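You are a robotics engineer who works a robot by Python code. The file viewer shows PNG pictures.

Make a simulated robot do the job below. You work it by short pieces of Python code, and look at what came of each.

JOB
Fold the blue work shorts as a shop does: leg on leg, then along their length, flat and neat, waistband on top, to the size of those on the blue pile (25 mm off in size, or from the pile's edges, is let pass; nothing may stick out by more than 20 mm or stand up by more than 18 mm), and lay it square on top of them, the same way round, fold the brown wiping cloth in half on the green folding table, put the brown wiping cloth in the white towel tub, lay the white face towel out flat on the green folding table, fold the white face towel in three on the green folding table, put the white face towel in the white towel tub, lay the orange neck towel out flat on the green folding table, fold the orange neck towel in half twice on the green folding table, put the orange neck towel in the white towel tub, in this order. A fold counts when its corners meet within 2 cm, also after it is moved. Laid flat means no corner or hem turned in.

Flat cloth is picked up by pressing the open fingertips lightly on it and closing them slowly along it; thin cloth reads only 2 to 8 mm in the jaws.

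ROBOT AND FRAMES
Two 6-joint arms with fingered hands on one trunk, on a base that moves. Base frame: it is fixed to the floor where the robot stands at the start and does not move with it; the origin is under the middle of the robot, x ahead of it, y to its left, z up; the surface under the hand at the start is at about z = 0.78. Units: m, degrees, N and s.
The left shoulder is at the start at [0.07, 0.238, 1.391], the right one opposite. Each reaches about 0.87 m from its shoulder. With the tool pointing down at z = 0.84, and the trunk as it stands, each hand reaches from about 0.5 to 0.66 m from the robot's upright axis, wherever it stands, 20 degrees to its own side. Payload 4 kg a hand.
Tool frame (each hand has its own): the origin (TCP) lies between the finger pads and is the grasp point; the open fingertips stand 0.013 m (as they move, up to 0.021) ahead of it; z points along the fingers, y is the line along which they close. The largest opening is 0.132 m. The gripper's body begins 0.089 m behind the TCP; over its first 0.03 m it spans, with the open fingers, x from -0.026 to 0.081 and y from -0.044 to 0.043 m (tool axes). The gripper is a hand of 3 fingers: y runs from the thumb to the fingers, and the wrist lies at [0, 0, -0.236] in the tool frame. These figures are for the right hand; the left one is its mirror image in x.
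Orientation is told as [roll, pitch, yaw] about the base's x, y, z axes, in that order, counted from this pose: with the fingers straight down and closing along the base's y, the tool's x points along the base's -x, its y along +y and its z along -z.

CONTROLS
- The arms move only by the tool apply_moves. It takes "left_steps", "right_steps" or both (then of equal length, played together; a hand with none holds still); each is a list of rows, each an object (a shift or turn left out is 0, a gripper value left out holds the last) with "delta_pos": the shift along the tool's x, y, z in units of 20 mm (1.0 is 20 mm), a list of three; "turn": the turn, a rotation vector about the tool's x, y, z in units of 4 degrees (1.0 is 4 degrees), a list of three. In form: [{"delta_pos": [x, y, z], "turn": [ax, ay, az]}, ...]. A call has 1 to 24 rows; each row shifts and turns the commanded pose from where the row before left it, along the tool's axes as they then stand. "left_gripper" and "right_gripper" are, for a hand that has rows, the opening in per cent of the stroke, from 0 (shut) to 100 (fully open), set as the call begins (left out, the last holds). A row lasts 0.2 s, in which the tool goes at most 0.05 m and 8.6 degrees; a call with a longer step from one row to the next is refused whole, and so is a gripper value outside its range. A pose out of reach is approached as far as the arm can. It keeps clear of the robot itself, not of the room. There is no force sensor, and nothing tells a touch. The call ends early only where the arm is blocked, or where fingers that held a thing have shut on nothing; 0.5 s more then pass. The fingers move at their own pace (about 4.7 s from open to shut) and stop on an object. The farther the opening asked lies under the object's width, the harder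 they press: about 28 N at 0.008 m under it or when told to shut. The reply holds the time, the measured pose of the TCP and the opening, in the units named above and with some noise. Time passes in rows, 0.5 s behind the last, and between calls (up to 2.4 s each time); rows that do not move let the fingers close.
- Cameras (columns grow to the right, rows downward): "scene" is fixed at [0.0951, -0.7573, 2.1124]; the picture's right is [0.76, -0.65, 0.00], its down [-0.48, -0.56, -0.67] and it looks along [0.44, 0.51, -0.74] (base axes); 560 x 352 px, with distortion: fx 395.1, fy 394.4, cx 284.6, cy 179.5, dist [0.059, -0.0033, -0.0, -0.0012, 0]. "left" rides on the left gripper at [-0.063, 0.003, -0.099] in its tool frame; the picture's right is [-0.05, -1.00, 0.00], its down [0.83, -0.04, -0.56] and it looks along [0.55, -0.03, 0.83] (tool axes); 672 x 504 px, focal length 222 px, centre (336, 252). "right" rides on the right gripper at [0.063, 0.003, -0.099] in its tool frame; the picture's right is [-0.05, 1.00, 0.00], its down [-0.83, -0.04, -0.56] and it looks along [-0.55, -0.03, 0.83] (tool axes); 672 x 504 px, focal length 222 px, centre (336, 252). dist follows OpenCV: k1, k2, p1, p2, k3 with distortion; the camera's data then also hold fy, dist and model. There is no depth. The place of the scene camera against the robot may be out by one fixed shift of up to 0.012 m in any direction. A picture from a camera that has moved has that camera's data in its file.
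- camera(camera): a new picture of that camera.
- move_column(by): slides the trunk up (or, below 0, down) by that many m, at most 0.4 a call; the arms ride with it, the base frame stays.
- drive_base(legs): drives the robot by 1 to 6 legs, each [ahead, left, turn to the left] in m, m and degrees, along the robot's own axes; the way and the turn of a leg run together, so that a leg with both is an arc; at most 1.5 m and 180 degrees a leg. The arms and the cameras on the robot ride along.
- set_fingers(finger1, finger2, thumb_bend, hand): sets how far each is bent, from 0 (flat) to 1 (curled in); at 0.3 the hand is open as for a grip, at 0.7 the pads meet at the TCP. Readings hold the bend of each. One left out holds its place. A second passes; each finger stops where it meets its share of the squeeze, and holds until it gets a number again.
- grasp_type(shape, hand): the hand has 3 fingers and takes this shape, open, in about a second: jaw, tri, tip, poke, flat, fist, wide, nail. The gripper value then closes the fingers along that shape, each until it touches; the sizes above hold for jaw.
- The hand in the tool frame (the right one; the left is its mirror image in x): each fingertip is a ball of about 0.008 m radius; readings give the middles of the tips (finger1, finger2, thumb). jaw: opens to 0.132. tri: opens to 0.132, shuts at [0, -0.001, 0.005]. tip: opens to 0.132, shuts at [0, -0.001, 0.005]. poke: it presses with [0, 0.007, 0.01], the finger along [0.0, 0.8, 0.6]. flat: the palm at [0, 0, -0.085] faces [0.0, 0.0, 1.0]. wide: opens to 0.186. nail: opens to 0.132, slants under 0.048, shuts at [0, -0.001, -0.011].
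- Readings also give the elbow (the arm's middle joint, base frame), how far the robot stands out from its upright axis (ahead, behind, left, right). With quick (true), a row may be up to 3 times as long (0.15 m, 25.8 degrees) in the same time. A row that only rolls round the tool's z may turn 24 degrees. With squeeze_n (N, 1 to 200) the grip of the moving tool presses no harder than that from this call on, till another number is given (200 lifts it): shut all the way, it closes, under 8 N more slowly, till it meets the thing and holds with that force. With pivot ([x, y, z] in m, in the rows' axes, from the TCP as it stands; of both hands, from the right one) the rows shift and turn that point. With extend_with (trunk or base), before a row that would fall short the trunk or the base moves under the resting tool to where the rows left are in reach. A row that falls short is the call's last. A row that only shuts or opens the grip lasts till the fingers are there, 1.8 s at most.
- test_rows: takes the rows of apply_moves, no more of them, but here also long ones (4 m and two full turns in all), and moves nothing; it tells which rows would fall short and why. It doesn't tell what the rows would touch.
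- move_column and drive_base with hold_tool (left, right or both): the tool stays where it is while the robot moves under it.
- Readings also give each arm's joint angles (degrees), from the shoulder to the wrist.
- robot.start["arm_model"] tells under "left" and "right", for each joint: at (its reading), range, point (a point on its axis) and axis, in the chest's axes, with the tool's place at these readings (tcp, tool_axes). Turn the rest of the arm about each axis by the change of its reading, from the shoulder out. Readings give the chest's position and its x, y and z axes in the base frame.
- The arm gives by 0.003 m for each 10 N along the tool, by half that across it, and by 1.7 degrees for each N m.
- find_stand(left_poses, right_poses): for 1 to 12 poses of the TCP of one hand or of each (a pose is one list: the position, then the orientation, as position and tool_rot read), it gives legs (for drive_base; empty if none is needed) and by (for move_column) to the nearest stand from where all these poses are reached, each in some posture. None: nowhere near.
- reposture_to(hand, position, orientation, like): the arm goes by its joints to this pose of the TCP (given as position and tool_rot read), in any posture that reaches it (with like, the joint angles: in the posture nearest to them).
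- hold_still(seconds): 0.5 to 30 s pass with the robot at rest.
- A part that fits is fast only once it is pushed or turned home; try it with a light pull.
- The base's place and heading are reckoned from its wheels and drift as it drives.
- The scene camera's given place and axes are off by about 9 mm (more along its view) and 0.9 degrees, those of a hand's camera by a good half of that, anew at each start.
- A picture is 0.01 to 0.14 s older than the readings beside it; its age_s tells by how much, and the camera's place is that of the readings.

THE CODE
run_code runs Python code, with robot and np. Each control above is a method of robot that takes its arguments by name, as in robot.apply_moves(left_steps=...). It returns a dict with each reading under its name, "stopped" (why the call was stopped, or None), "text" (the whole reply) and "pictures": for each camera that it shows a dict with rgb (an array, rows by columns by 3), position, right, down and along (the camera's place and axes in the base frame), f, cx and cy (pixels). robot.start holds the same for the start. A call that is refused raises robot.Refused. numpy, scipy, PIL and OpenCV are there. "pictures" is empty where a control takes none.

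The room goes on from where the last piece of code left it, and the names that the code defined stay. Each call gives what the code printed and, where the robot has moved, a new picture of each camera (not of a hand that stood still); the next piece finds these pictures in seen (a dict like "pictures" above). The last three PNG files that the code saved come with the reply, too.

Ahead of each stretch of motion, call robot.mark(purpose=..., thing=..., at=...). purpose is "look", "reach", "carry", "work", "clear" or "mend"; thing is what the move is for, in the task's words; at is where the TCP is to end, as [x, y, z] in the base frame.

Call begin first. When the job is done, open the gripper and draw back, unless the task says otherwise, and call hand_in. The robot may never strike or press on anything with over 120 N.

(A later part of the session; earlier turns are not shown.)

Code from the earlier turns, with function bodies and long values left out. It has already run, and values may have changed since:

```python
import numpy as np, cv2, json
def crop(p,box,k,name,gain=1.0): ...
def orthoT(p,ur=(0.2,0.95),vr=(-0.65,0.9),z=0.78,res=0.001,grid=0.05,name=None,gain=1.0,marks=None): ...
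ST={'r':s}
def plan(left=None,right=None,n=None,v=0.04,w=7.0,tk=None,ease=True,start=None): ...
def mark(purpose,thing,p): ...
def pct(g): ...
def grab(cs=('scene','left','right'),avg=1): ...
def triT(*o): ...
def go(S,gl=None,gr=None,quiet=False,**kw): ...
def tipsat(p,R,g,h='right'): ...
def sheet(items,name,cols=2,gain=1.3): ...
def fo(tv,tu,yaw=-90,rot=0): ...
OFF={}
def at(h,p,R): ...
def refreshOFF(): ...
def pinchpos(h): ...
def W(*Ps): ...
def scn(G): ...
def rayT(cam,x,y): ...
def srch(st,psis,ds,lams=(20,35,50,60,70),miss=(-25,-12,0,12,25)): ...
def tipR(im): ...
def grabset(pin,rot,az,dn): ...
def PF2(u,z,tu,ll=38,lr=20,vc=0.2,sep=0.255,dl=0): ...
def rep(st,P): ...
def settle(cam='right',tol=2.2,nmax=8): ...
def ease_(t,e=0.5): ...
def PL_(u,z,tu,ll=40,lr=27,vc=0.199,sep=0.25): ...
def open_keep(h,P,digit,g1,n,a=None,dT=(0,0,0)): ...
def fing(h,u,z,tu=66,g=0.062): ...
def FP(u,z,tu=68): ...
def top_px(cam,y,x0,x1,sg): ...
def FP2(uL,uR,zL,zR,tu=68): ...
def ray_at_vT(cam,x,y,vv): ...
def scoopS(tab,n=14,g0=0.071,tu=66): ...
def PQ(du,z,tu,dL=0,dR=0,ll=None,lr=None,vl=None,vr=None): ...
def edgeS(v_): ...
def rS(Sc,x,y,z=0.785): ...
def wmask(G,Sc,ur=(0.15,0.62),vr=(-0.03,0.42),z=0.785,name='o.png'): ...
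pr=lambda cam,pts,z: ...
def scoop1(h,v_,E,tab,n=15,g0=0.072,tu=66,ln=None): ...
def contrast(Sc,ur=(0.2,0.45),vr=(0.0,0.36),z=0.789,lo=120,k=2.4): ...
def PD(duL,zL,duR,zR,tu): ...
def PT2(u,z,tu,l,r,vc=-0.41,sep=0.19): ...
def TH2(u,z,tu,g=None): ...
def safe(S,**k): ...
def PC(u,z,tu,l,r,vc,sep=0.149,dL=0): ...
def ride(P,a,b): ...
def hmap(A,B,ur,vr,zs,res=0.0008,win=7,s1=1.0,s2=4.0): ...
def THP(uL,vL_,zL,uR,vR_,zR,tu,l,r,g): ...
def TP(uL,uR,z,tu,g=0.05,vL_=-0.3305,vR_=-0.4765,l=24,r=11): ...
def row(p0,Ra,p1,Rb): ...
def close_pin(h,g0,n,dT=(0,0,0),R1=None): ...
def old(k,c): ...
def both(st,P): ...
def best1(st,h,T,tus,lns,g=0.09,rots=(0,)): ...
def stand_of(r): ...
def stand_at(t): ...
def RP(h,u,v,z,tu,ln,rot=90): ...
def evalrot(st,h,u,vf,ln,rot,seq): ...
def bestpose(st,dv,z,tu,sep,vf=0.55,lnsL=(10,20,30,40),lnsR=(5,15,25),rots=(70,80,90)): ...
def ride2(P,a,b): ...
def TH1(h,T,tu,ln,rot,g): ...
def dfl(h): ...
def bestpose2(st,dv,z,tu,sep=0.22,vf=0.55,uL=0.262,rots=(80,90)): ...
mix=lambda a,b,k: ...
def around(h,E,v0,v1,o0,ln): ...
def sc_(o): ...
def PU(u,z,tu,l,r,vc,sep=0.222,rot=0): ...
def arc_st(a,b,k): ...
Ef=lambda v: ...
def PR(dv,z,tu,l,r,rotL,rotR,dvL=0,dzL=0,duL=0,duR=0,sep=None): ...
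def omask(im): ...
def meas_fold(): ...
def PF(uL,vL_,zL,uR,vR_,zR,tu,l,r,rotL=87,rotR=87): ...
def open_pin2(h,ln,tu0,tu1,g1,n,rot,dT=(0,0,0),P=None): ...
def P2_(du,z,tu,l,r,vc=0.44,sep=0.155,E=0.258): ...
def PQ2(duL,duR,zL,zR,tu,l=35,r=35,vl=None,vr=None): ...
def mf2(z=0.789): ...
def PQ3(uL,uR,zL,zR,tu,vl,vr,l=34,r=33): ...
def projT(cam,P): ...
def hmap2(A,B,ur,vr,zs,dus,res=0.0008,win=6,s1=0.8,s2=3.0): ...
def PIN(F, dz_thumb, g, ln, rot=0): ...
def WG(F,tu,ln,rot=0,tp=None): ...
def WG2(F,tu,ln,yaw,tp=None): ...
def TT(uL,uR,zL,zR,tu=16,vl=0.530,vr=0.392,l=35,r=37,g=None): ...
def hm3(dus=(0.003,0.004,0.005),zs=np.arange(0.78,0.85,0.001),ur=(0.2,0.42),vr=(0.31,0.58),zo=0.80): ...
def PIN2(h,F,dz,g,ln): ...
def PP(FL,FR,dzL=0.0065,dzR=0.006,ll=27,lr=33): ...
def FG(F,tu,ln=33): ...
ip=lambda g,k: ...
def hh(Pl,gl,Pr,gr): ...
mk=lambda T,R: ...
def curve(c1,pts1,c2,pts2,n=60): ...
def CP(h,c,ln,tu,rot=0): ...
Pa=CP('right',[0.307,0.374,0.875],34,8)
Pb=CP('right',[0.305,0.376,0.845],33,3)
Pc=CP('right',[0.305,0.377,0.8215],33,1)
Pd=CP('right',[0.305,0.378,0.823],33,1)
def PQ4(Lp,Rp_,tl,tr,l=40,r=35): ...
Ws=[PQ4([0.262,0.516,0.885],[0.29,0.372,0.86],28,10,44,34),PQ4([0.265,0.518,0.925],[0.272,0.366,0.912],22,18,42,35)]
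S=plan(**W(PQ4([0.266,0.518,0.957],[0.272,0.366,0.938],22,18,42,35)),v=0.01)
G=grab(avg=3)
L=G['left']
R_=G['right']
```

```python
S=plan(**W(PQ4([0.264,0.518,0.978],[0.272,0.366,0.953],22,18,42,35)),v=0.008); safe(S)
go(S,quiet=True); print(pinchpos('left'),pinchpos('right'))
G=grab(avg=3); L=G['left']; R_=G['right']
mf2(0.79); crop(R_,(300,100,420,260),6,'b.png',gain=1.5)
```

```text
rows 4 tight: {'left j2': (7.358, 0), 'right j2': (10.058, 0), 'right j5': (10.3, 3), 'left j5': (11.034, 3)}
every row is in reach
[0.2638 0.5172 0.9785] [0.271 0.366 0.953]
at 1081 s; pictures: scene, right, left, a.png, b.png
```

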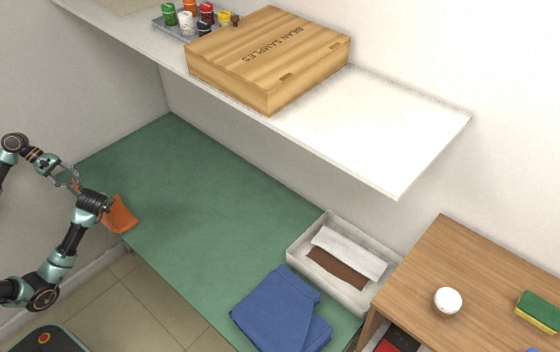

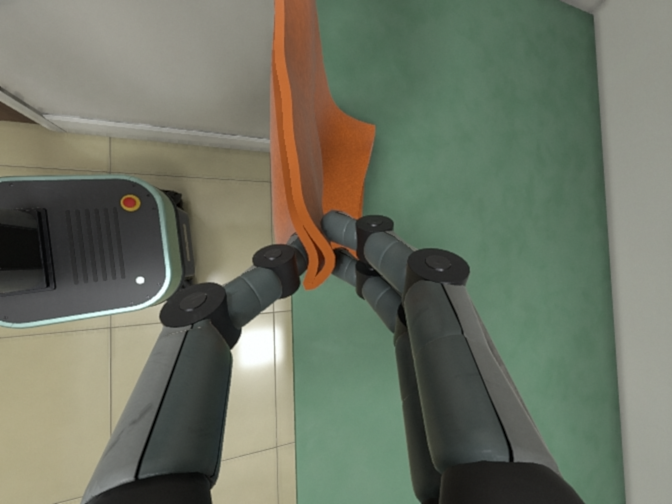

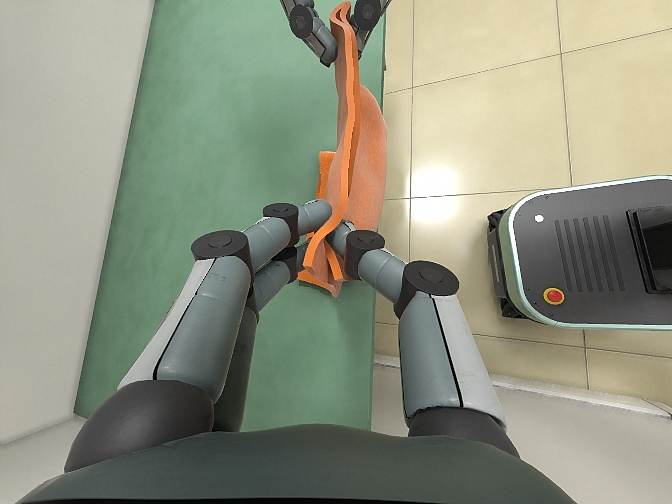

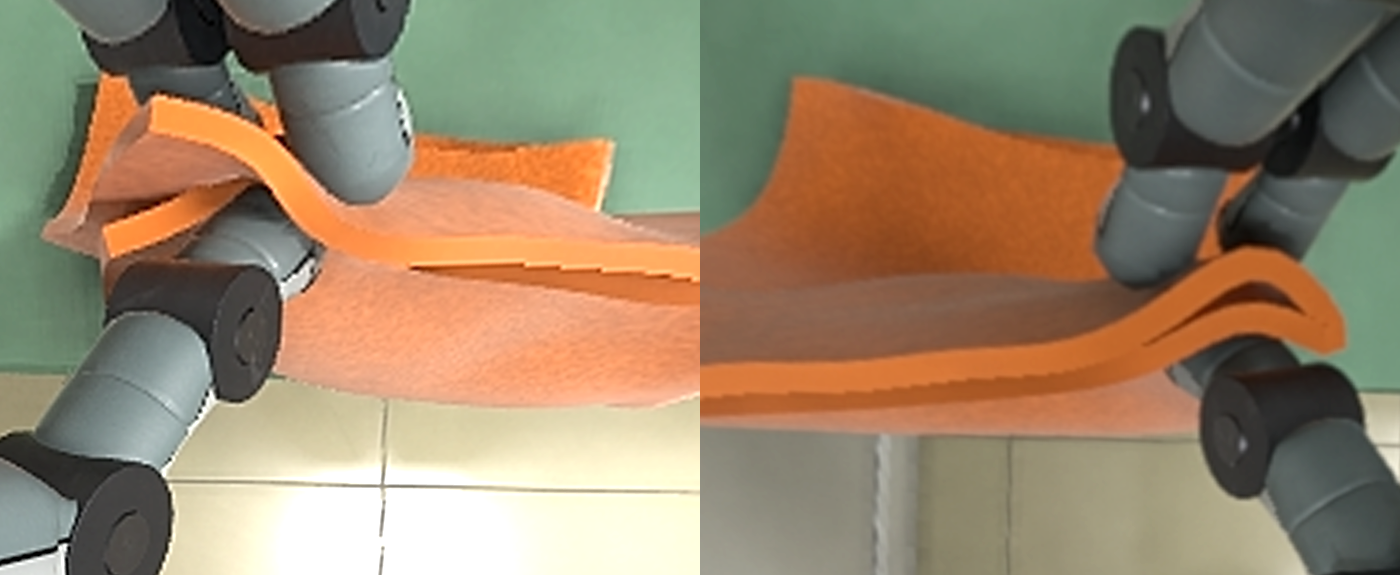

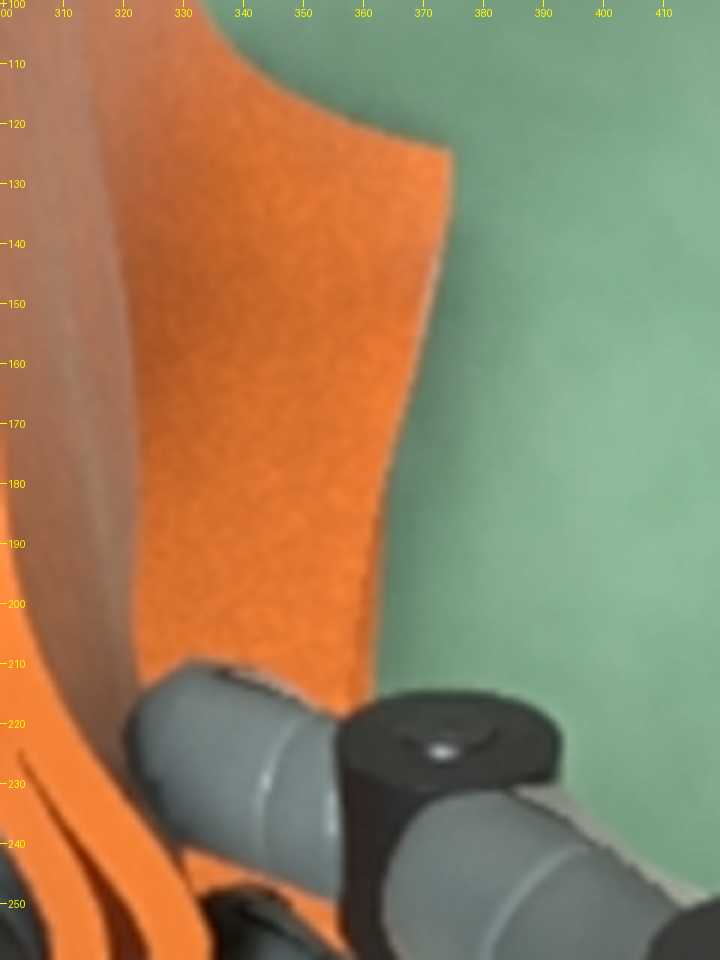

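```python
crop(L,(280,240,380,310),8,'c.png',gain=1.2)
print(triT((L,299.5,280),(R_,374.5,124.5)),pr(R_,[(374.5,124.5)],0.791),'right',pr(L,[(320,151)],0.793),'A',pr(R_,[(363.5,182),(362,212)],0.786))
```

```text
(array([0.3865, 0.5415, 0.7914]), array([0.0016, 0.0016])) [[0.389, 0.542]] right [[0.361, 0.337]] A [[0.369, 0.462], [0.365, 0.421]]
at 1081 s; pictures: c.png
```

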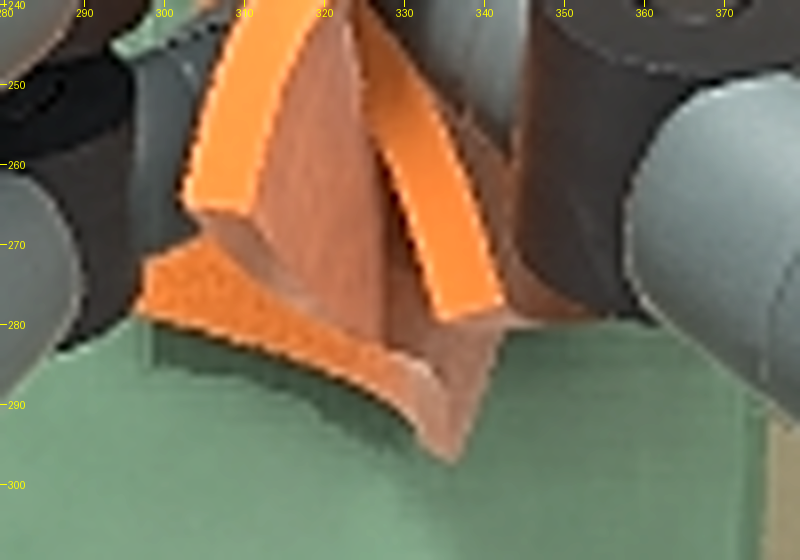

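```python
S=plan(**W(PQ4([0.242,0.518,0.980],[0.270,0.366,0.943],24,18,42,35)),v=0.007); safe(S)
go(S,quiet=True); print(pinchpos('left'),pinchpos('right'))
G=grab(avg=3); L=G['left']; R_=G['right']
mf2(0.79); crop(R_,(300,100,420,260),6,'b.png',gain=1.5)
```

```text
rows 5 tight: {'left j2': (6.207, 4), 'left j5': (10.446, 4), 'right j2': (9.98, 4), 'right j5': (10.443, 0)}
every row is in reach
[0.2416 0.5172 0.98  ] [0.2693 0.3664 0.943 ]
at 1082 s; pictures: scene, right, left, a.png, b.png
```

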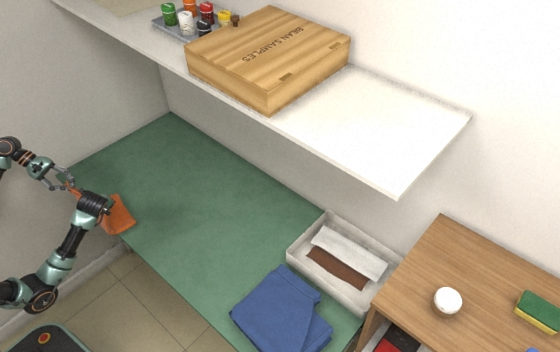

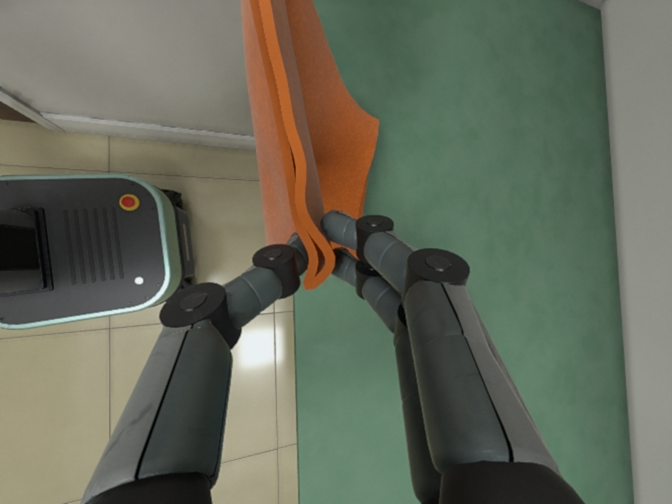

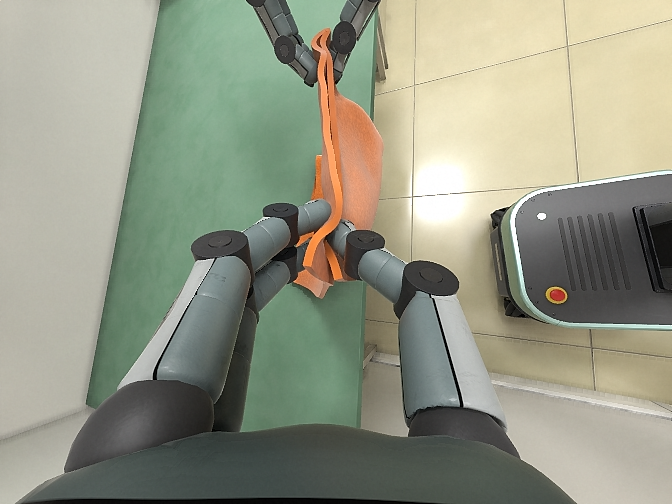

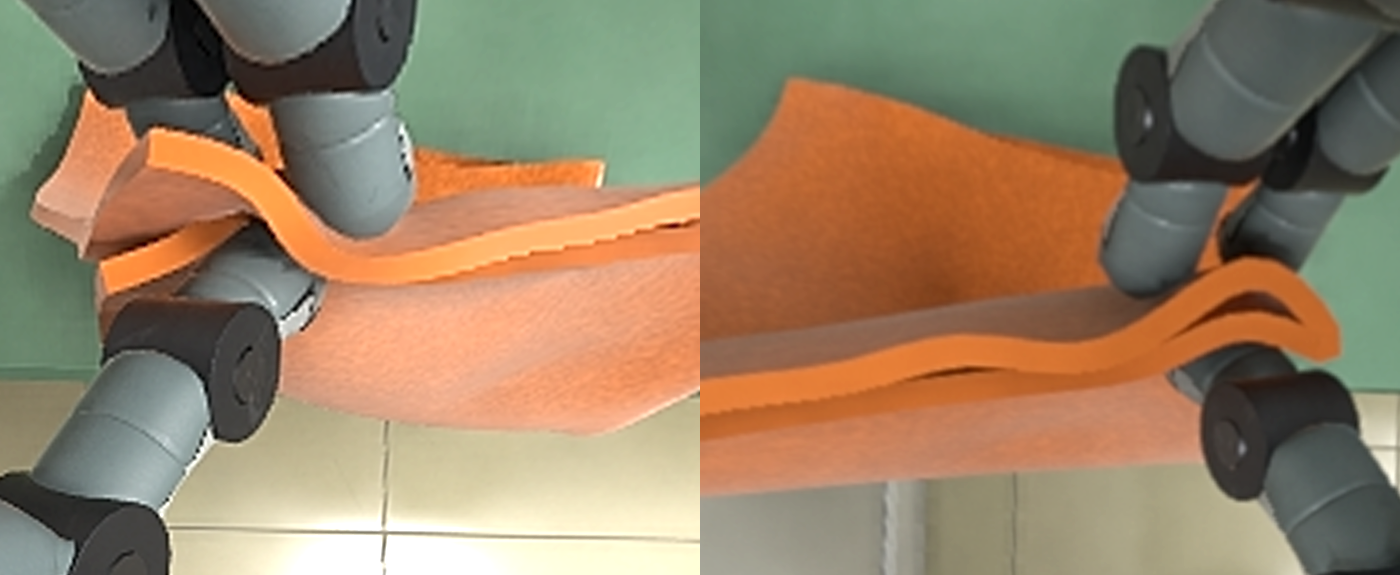

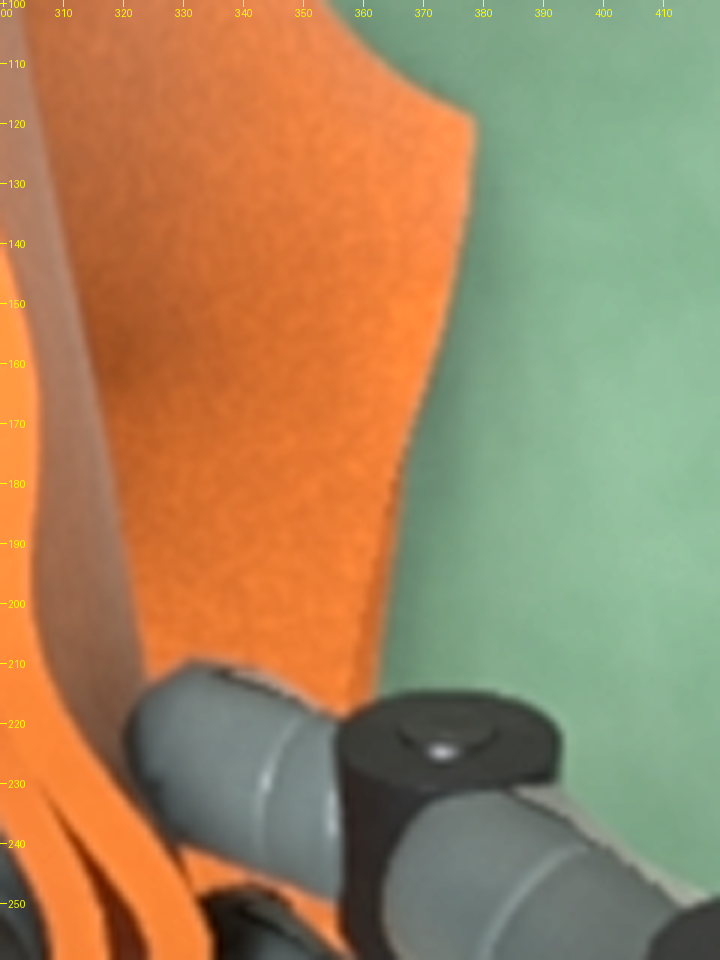

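```python
crop(G['scene'],(60,170,160,260),10,'a.png',gain=1.2); crop(L,(270,240,370,310),9,'b.png',gain=1.2); crop(R_,(230,0,400,140),5.5,'c.png',gain=1.4)
```

```text
at 1082 s; pictures: a.png, b.png, c.png
```

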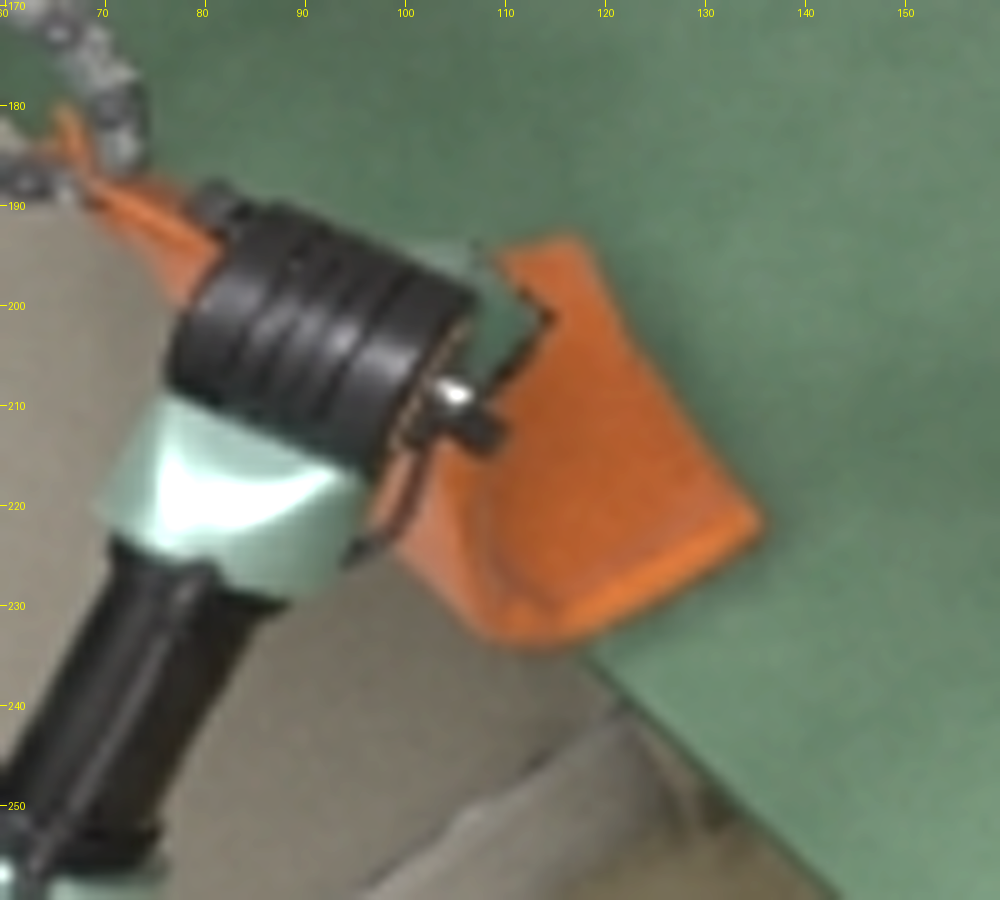

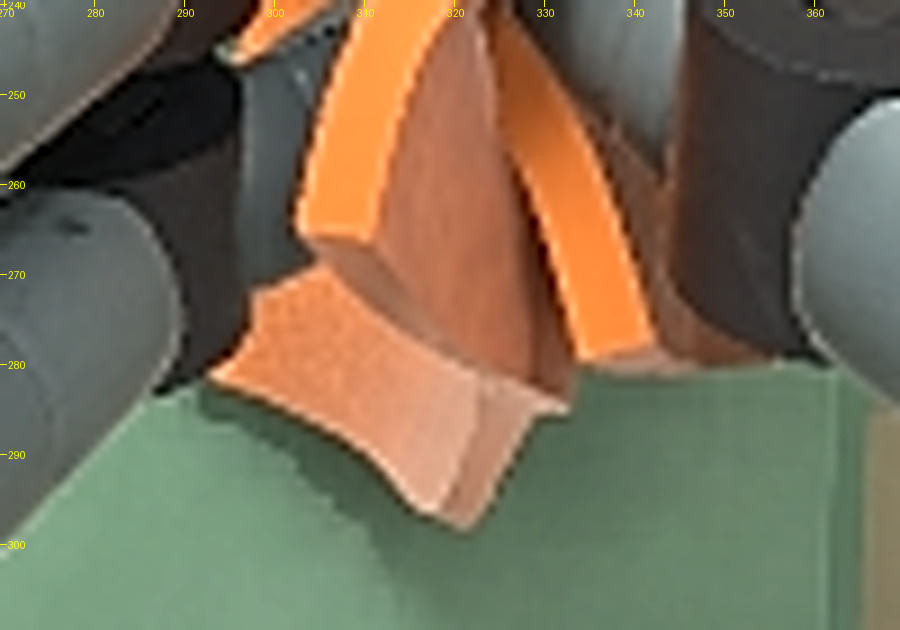

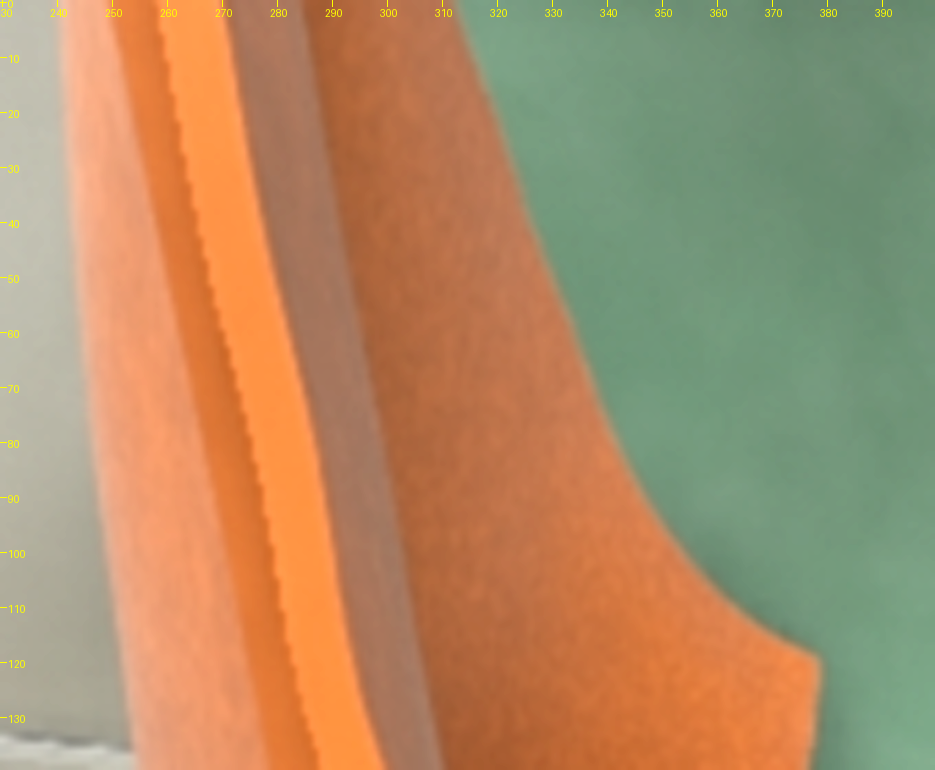

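```python
S=plan(**W(PQ4([0.243,0.528,0.990],[0.268,0.379,0.932],27,18,42,36)),v=0.006); safe(S)
go(S,quiet=True); print(pinchpos('left'),pinchpos('right'))
G=grab(avg=4); L=G['left']; R_=G['right']
mf2(0.789); crop(R_,(320,100,420,240),7,'b.png',gain=1.5)
```

```text
rows 4 tight: {'left j2': (6.617, 0), 'left j5': (10.719, 0), 'right j2': (7.602, 3), 'right j5': (11.78, 0)}
every row is in reach
[0.2424 0.5273 0.9902] [0.267  0.3794 0.9318]
at 1084 s; pictures: scene, right, left, a.png, b.png
```

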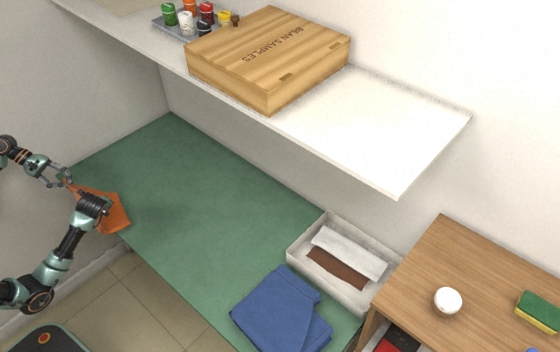

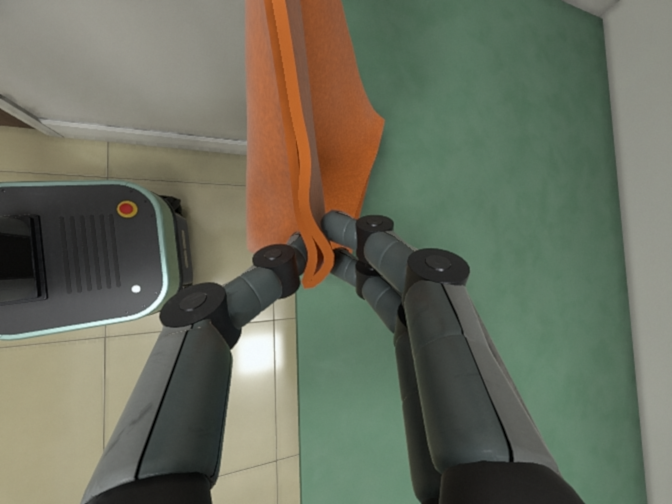

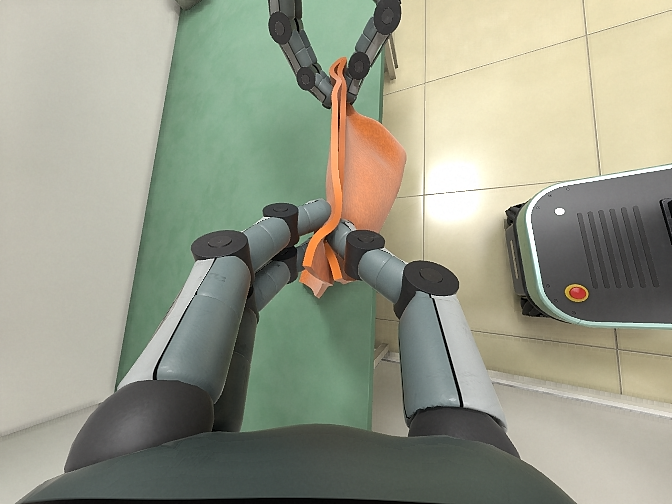

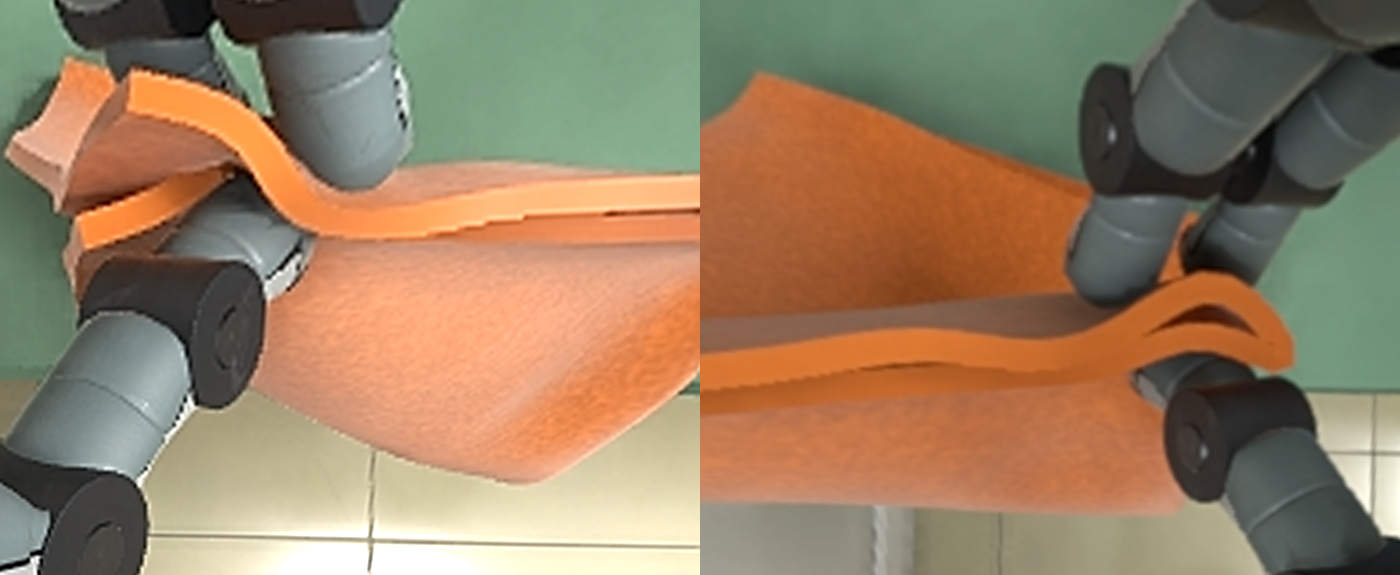

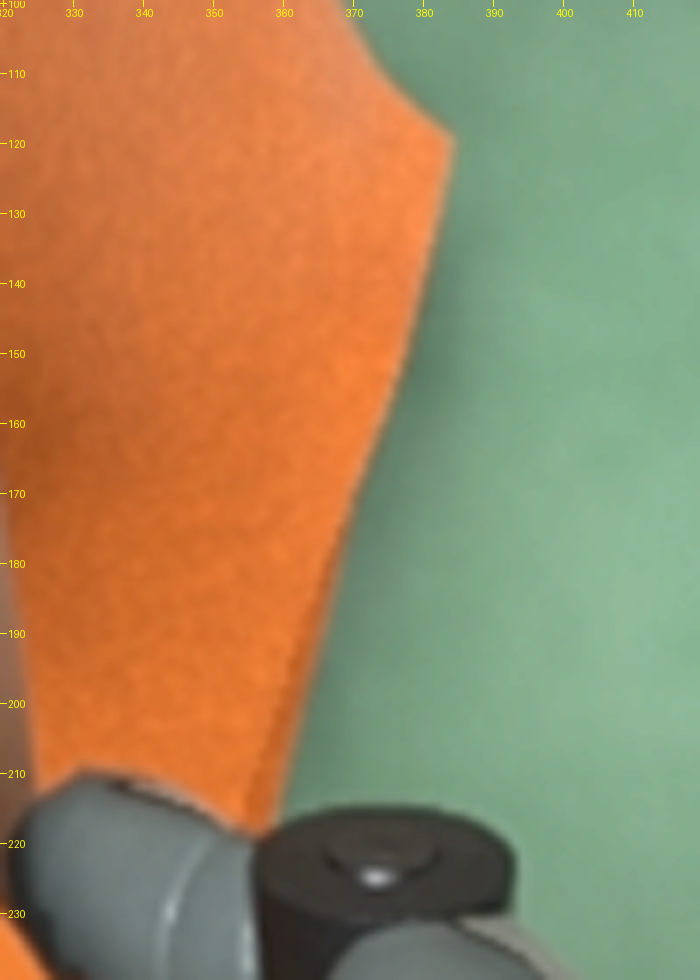

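```python
print('B',pr(R_,[(384.5,119)],0.79),'cross',pr(R_,[(368,177)],0.788),'right corner',rS(scn(G),131.5,224,0.79))
Ws=[PQ4([0.262,0.522,0.972],[0.282,0.372,0.958],25,21,42,35),PQ4([0.28,0.516,0.962],[0.295,0.366,0.985],25,25,41,35)]
S=plan(**W(*Ws),v=0.009); safe(S)
go(S,quiet=True); print(pinchpos('left'),pinchpos('right'))
G=grab(avg=4); L=G['left']; R_=G['right']
mf2(0.789); crop(G['scene'],(60,160,160,260),9,'b.png',gain=1.2)
```

```text
B [[0.391, 0.557]] cross [[0.363, 0.478]] right corner (0.054, 0.3189)
rows 10 tight: {'left j2': (6.629, 9), 'right j2': (7.847, 0)}
every row is in reach
[0.2801 0.5154 0.9629] [0.294 0.366 0.985]
at 1086 s; pictures: scene, right, left, a.png, b.png
```

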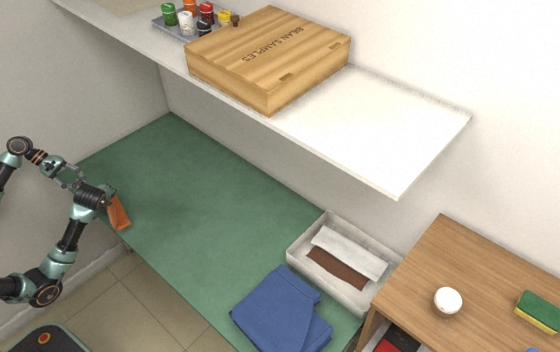

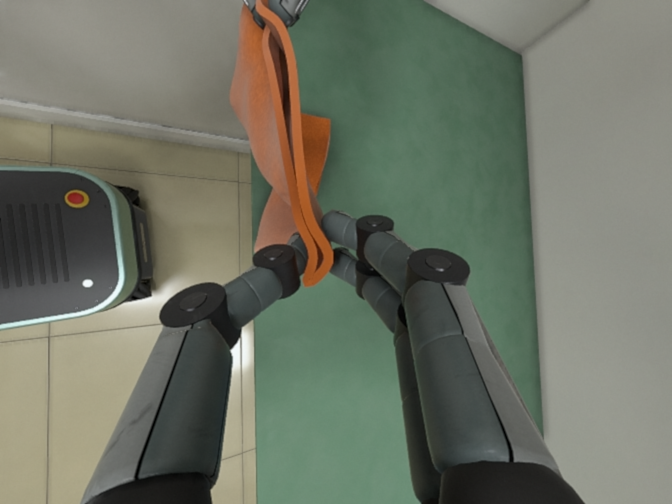

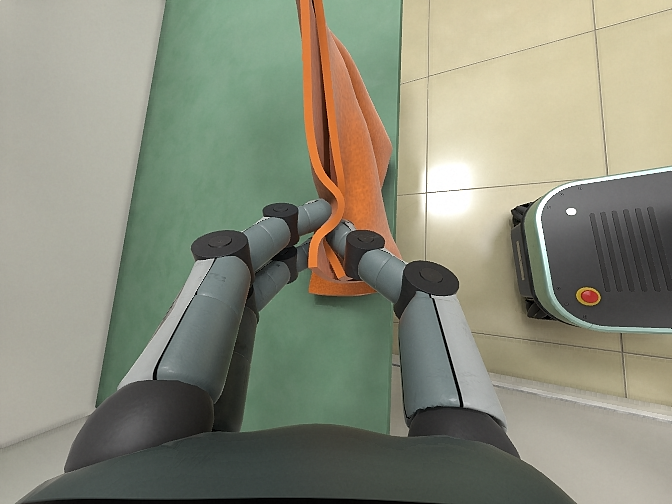

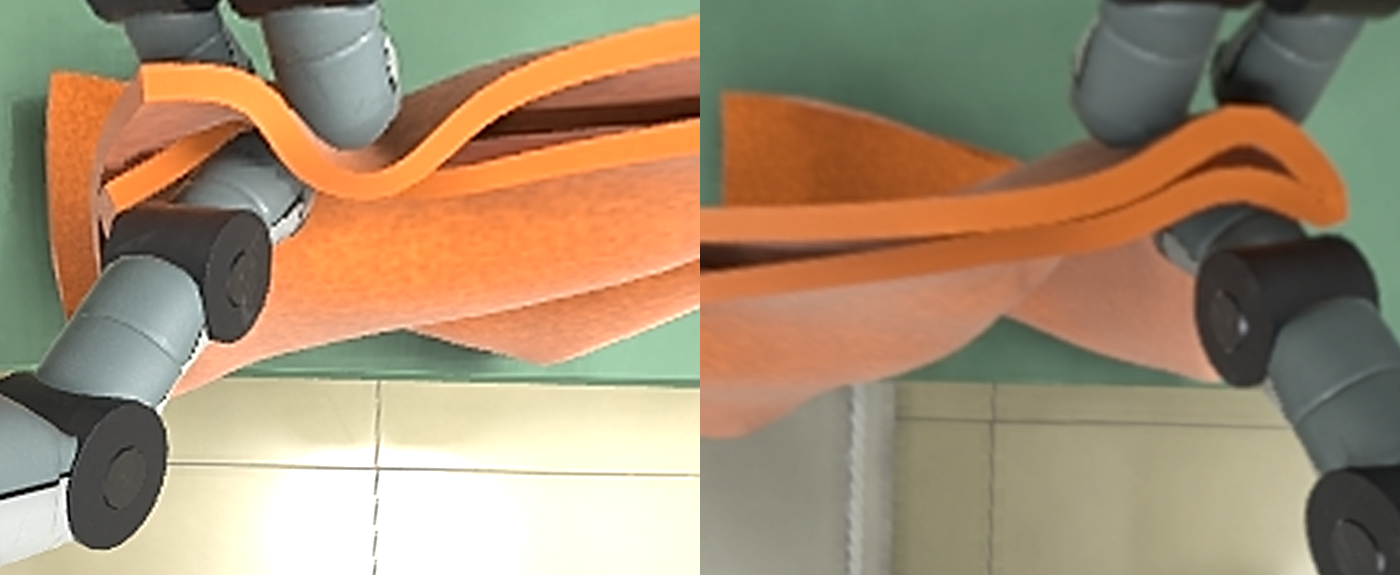

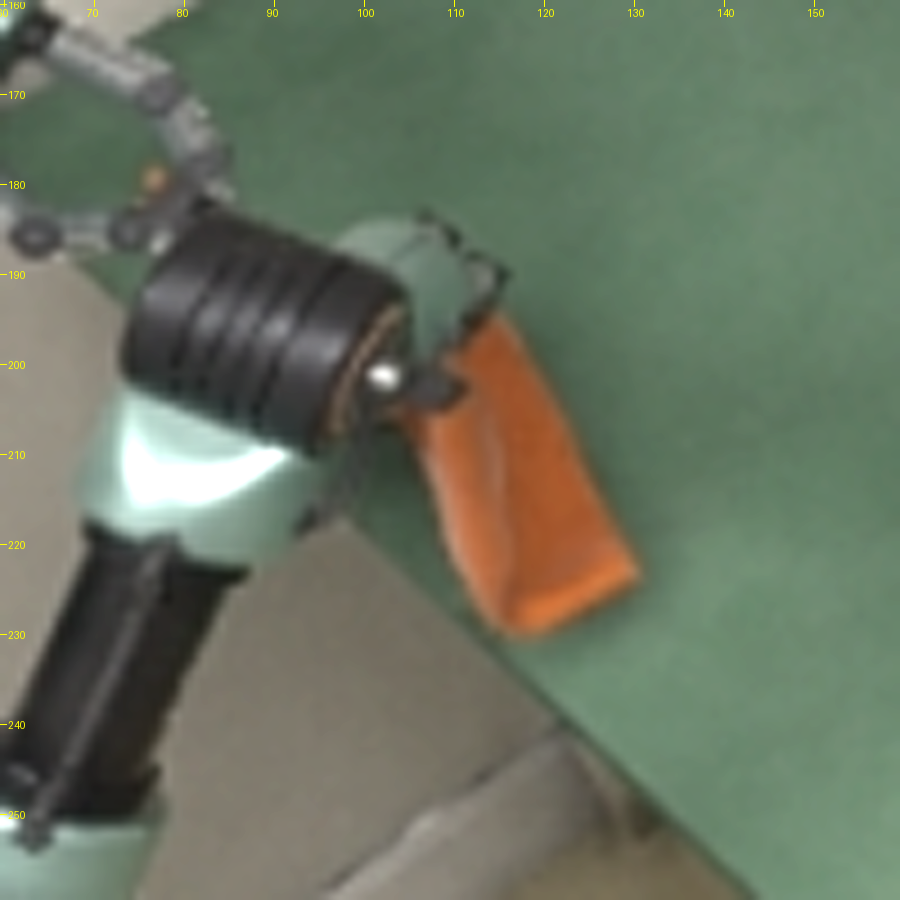

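```python
def PQ5(Lp,Rp_,tl,tr,l=40,r=35,rot=0): return {'left':at('left',Lp,fo(-l,tl,rot=rot)),'right':at('right',Rp_,fo(r,tr,rot=rot))}
Ws=[PQ5([0.285,0.53,0.93],[0.268,0.382,0.93],22,20,40,36,-4),PQ5([0.295,0.54,0.875],[0.268,0.394,0.868],15,13,39,38,-8)]
S=plan(**W(*Ws),v=0.016); safe(S)
go(S,quiet=True); print(pinchpos('left'),pinchpos('right'))
G=grab(avg=4); L=G['left']; R_=G['right']
def mf3(z=0.789,ur=(0.19,0.42),vr=(0.31,0.61)):
    a=orthoT(L,ur,vr,z=z,res=0.0004,grid=0.02); b=orthoT(R_,ur,vr,z=z,res=0.0004,grid=0.02); sheet([a,b],'a.png',gain=1.2)
mf3(); crop(G['scene'],(60,160,160,260),9,'b.png',gain=1.2)
```

```text
rows 11 tight: {'left j2': (7.156, 0), 'right j2': (4.456, 8)}
every row is in reach
[0.2954 0.5401 0.8754] [0.2671 0.3939 0.8675]
at 1089 s; pictures: scene, right, left, a.png, b.png
```

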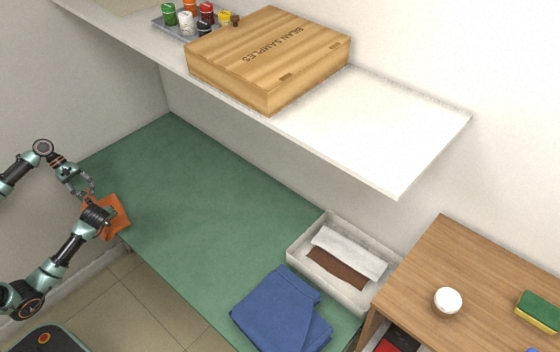

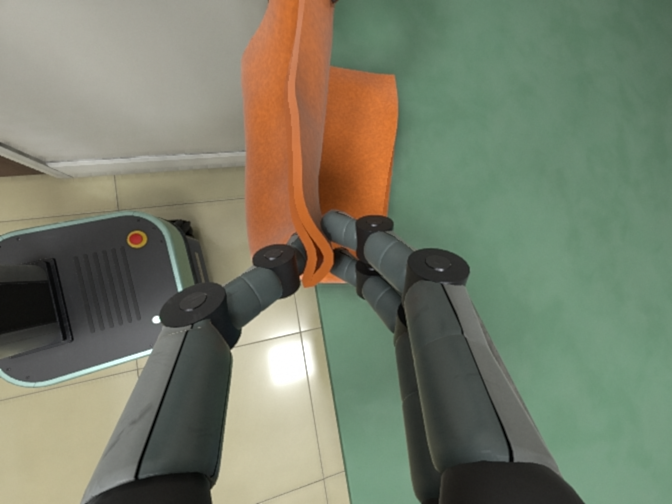

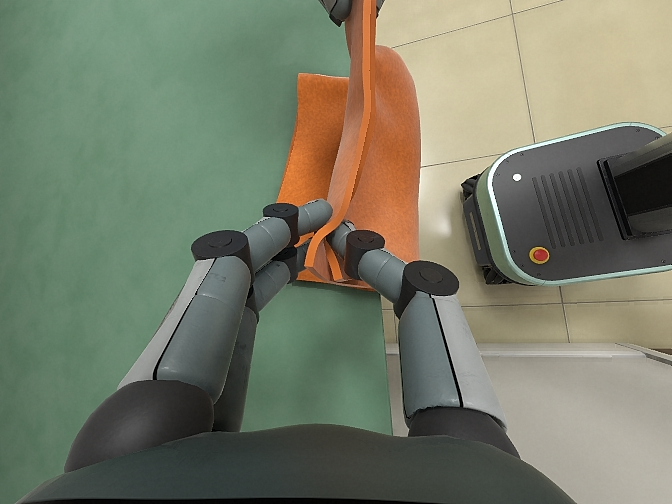

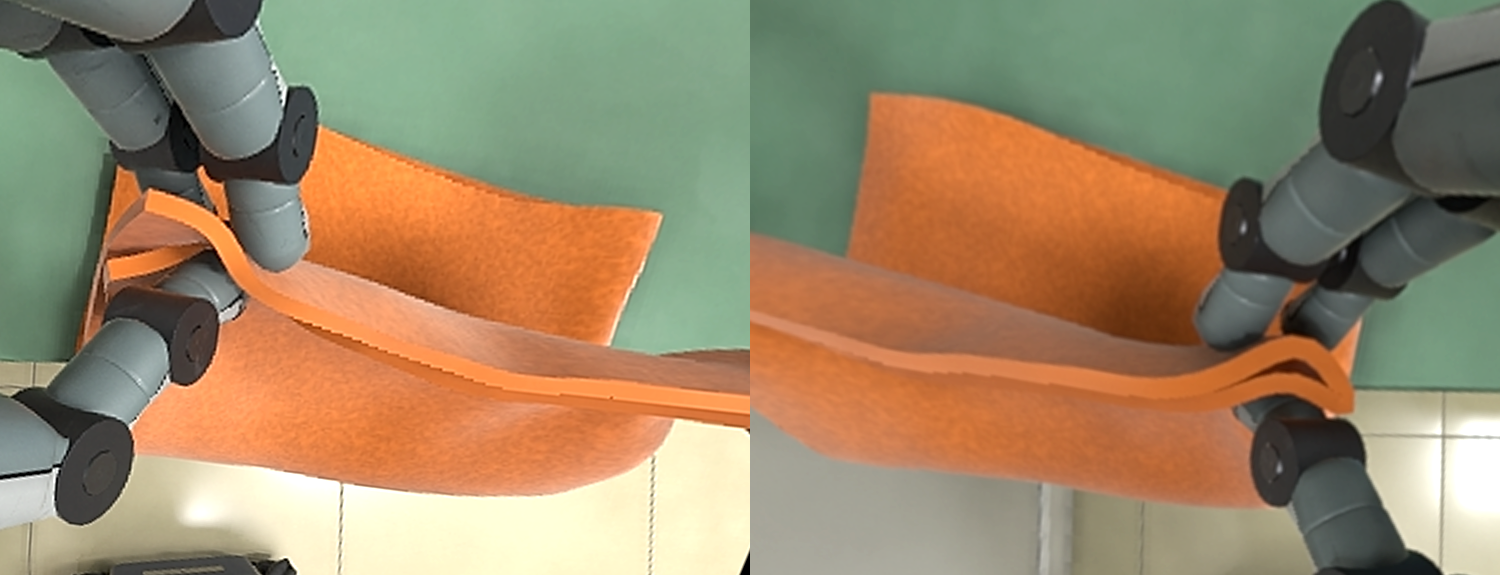

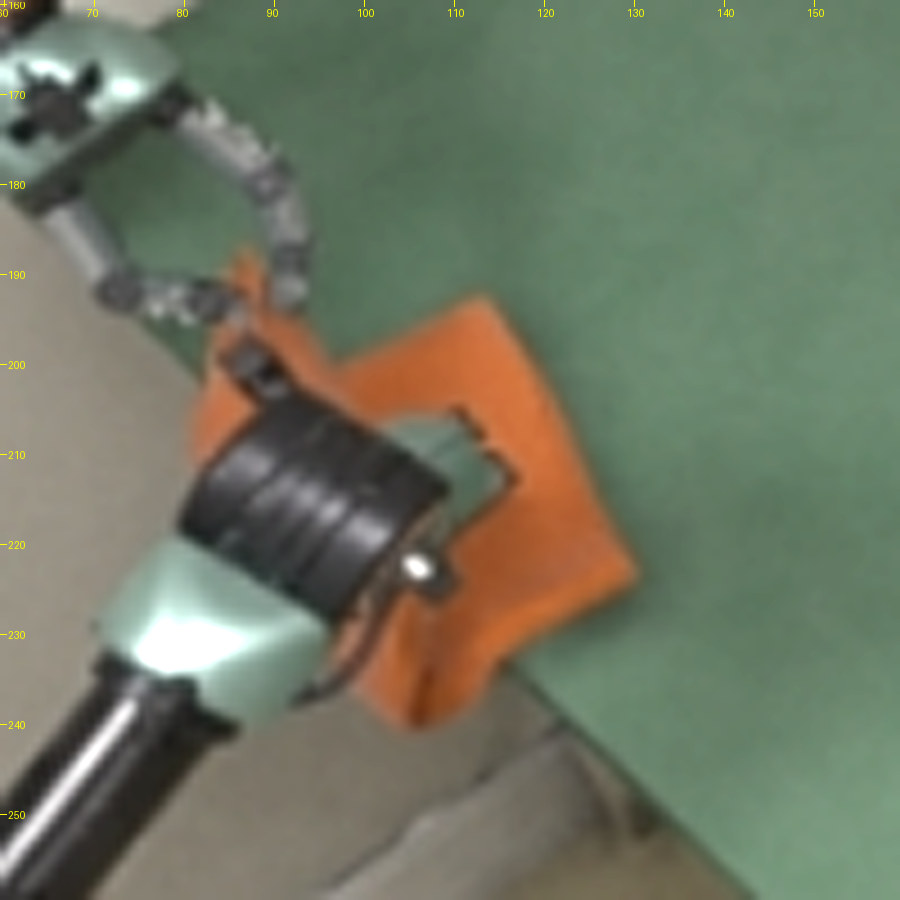

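```python
print('right corner',pr(L,[(298.5,73)],0.795),triT((L,298.5,73),(scn(G),130,223)),'B',pr(R_,[(395,75)],0.791))
Ws=[PQ5([0.312,0.535,0.855],[0.292,0.388,0.835],9,8,39,37,-8),PQ5([0.326,0.528,0.836],[0.305,0.383,0.812],6,4,38,36,-8)]
S=plan(**W(*Ws),v=0.012); safe(S)
go(S,quiet=True); print(pinchpos('left'),pinchpos('right'))
G=grab(avg=4); L=G['left']; R_=G['right']
mf3(0.795); crop(R_,(250,170,410,330),5,'b.png',gain=1.5)
```

```text
right corner [[0.332, 0.352]] (array([0.3252, 0.3391, 0.7802]), array([0.0111, 0.0111])) B [[0.382, 0.559]]
rows 8 tight: {'right j2': (4.832, 0)}
every row is in reach
[0.3262 0.5277 0.8367] [0.3046 0.3829 0.812 ]
at 1091 s; pictures: scene, right, left, a.png, b.png
```

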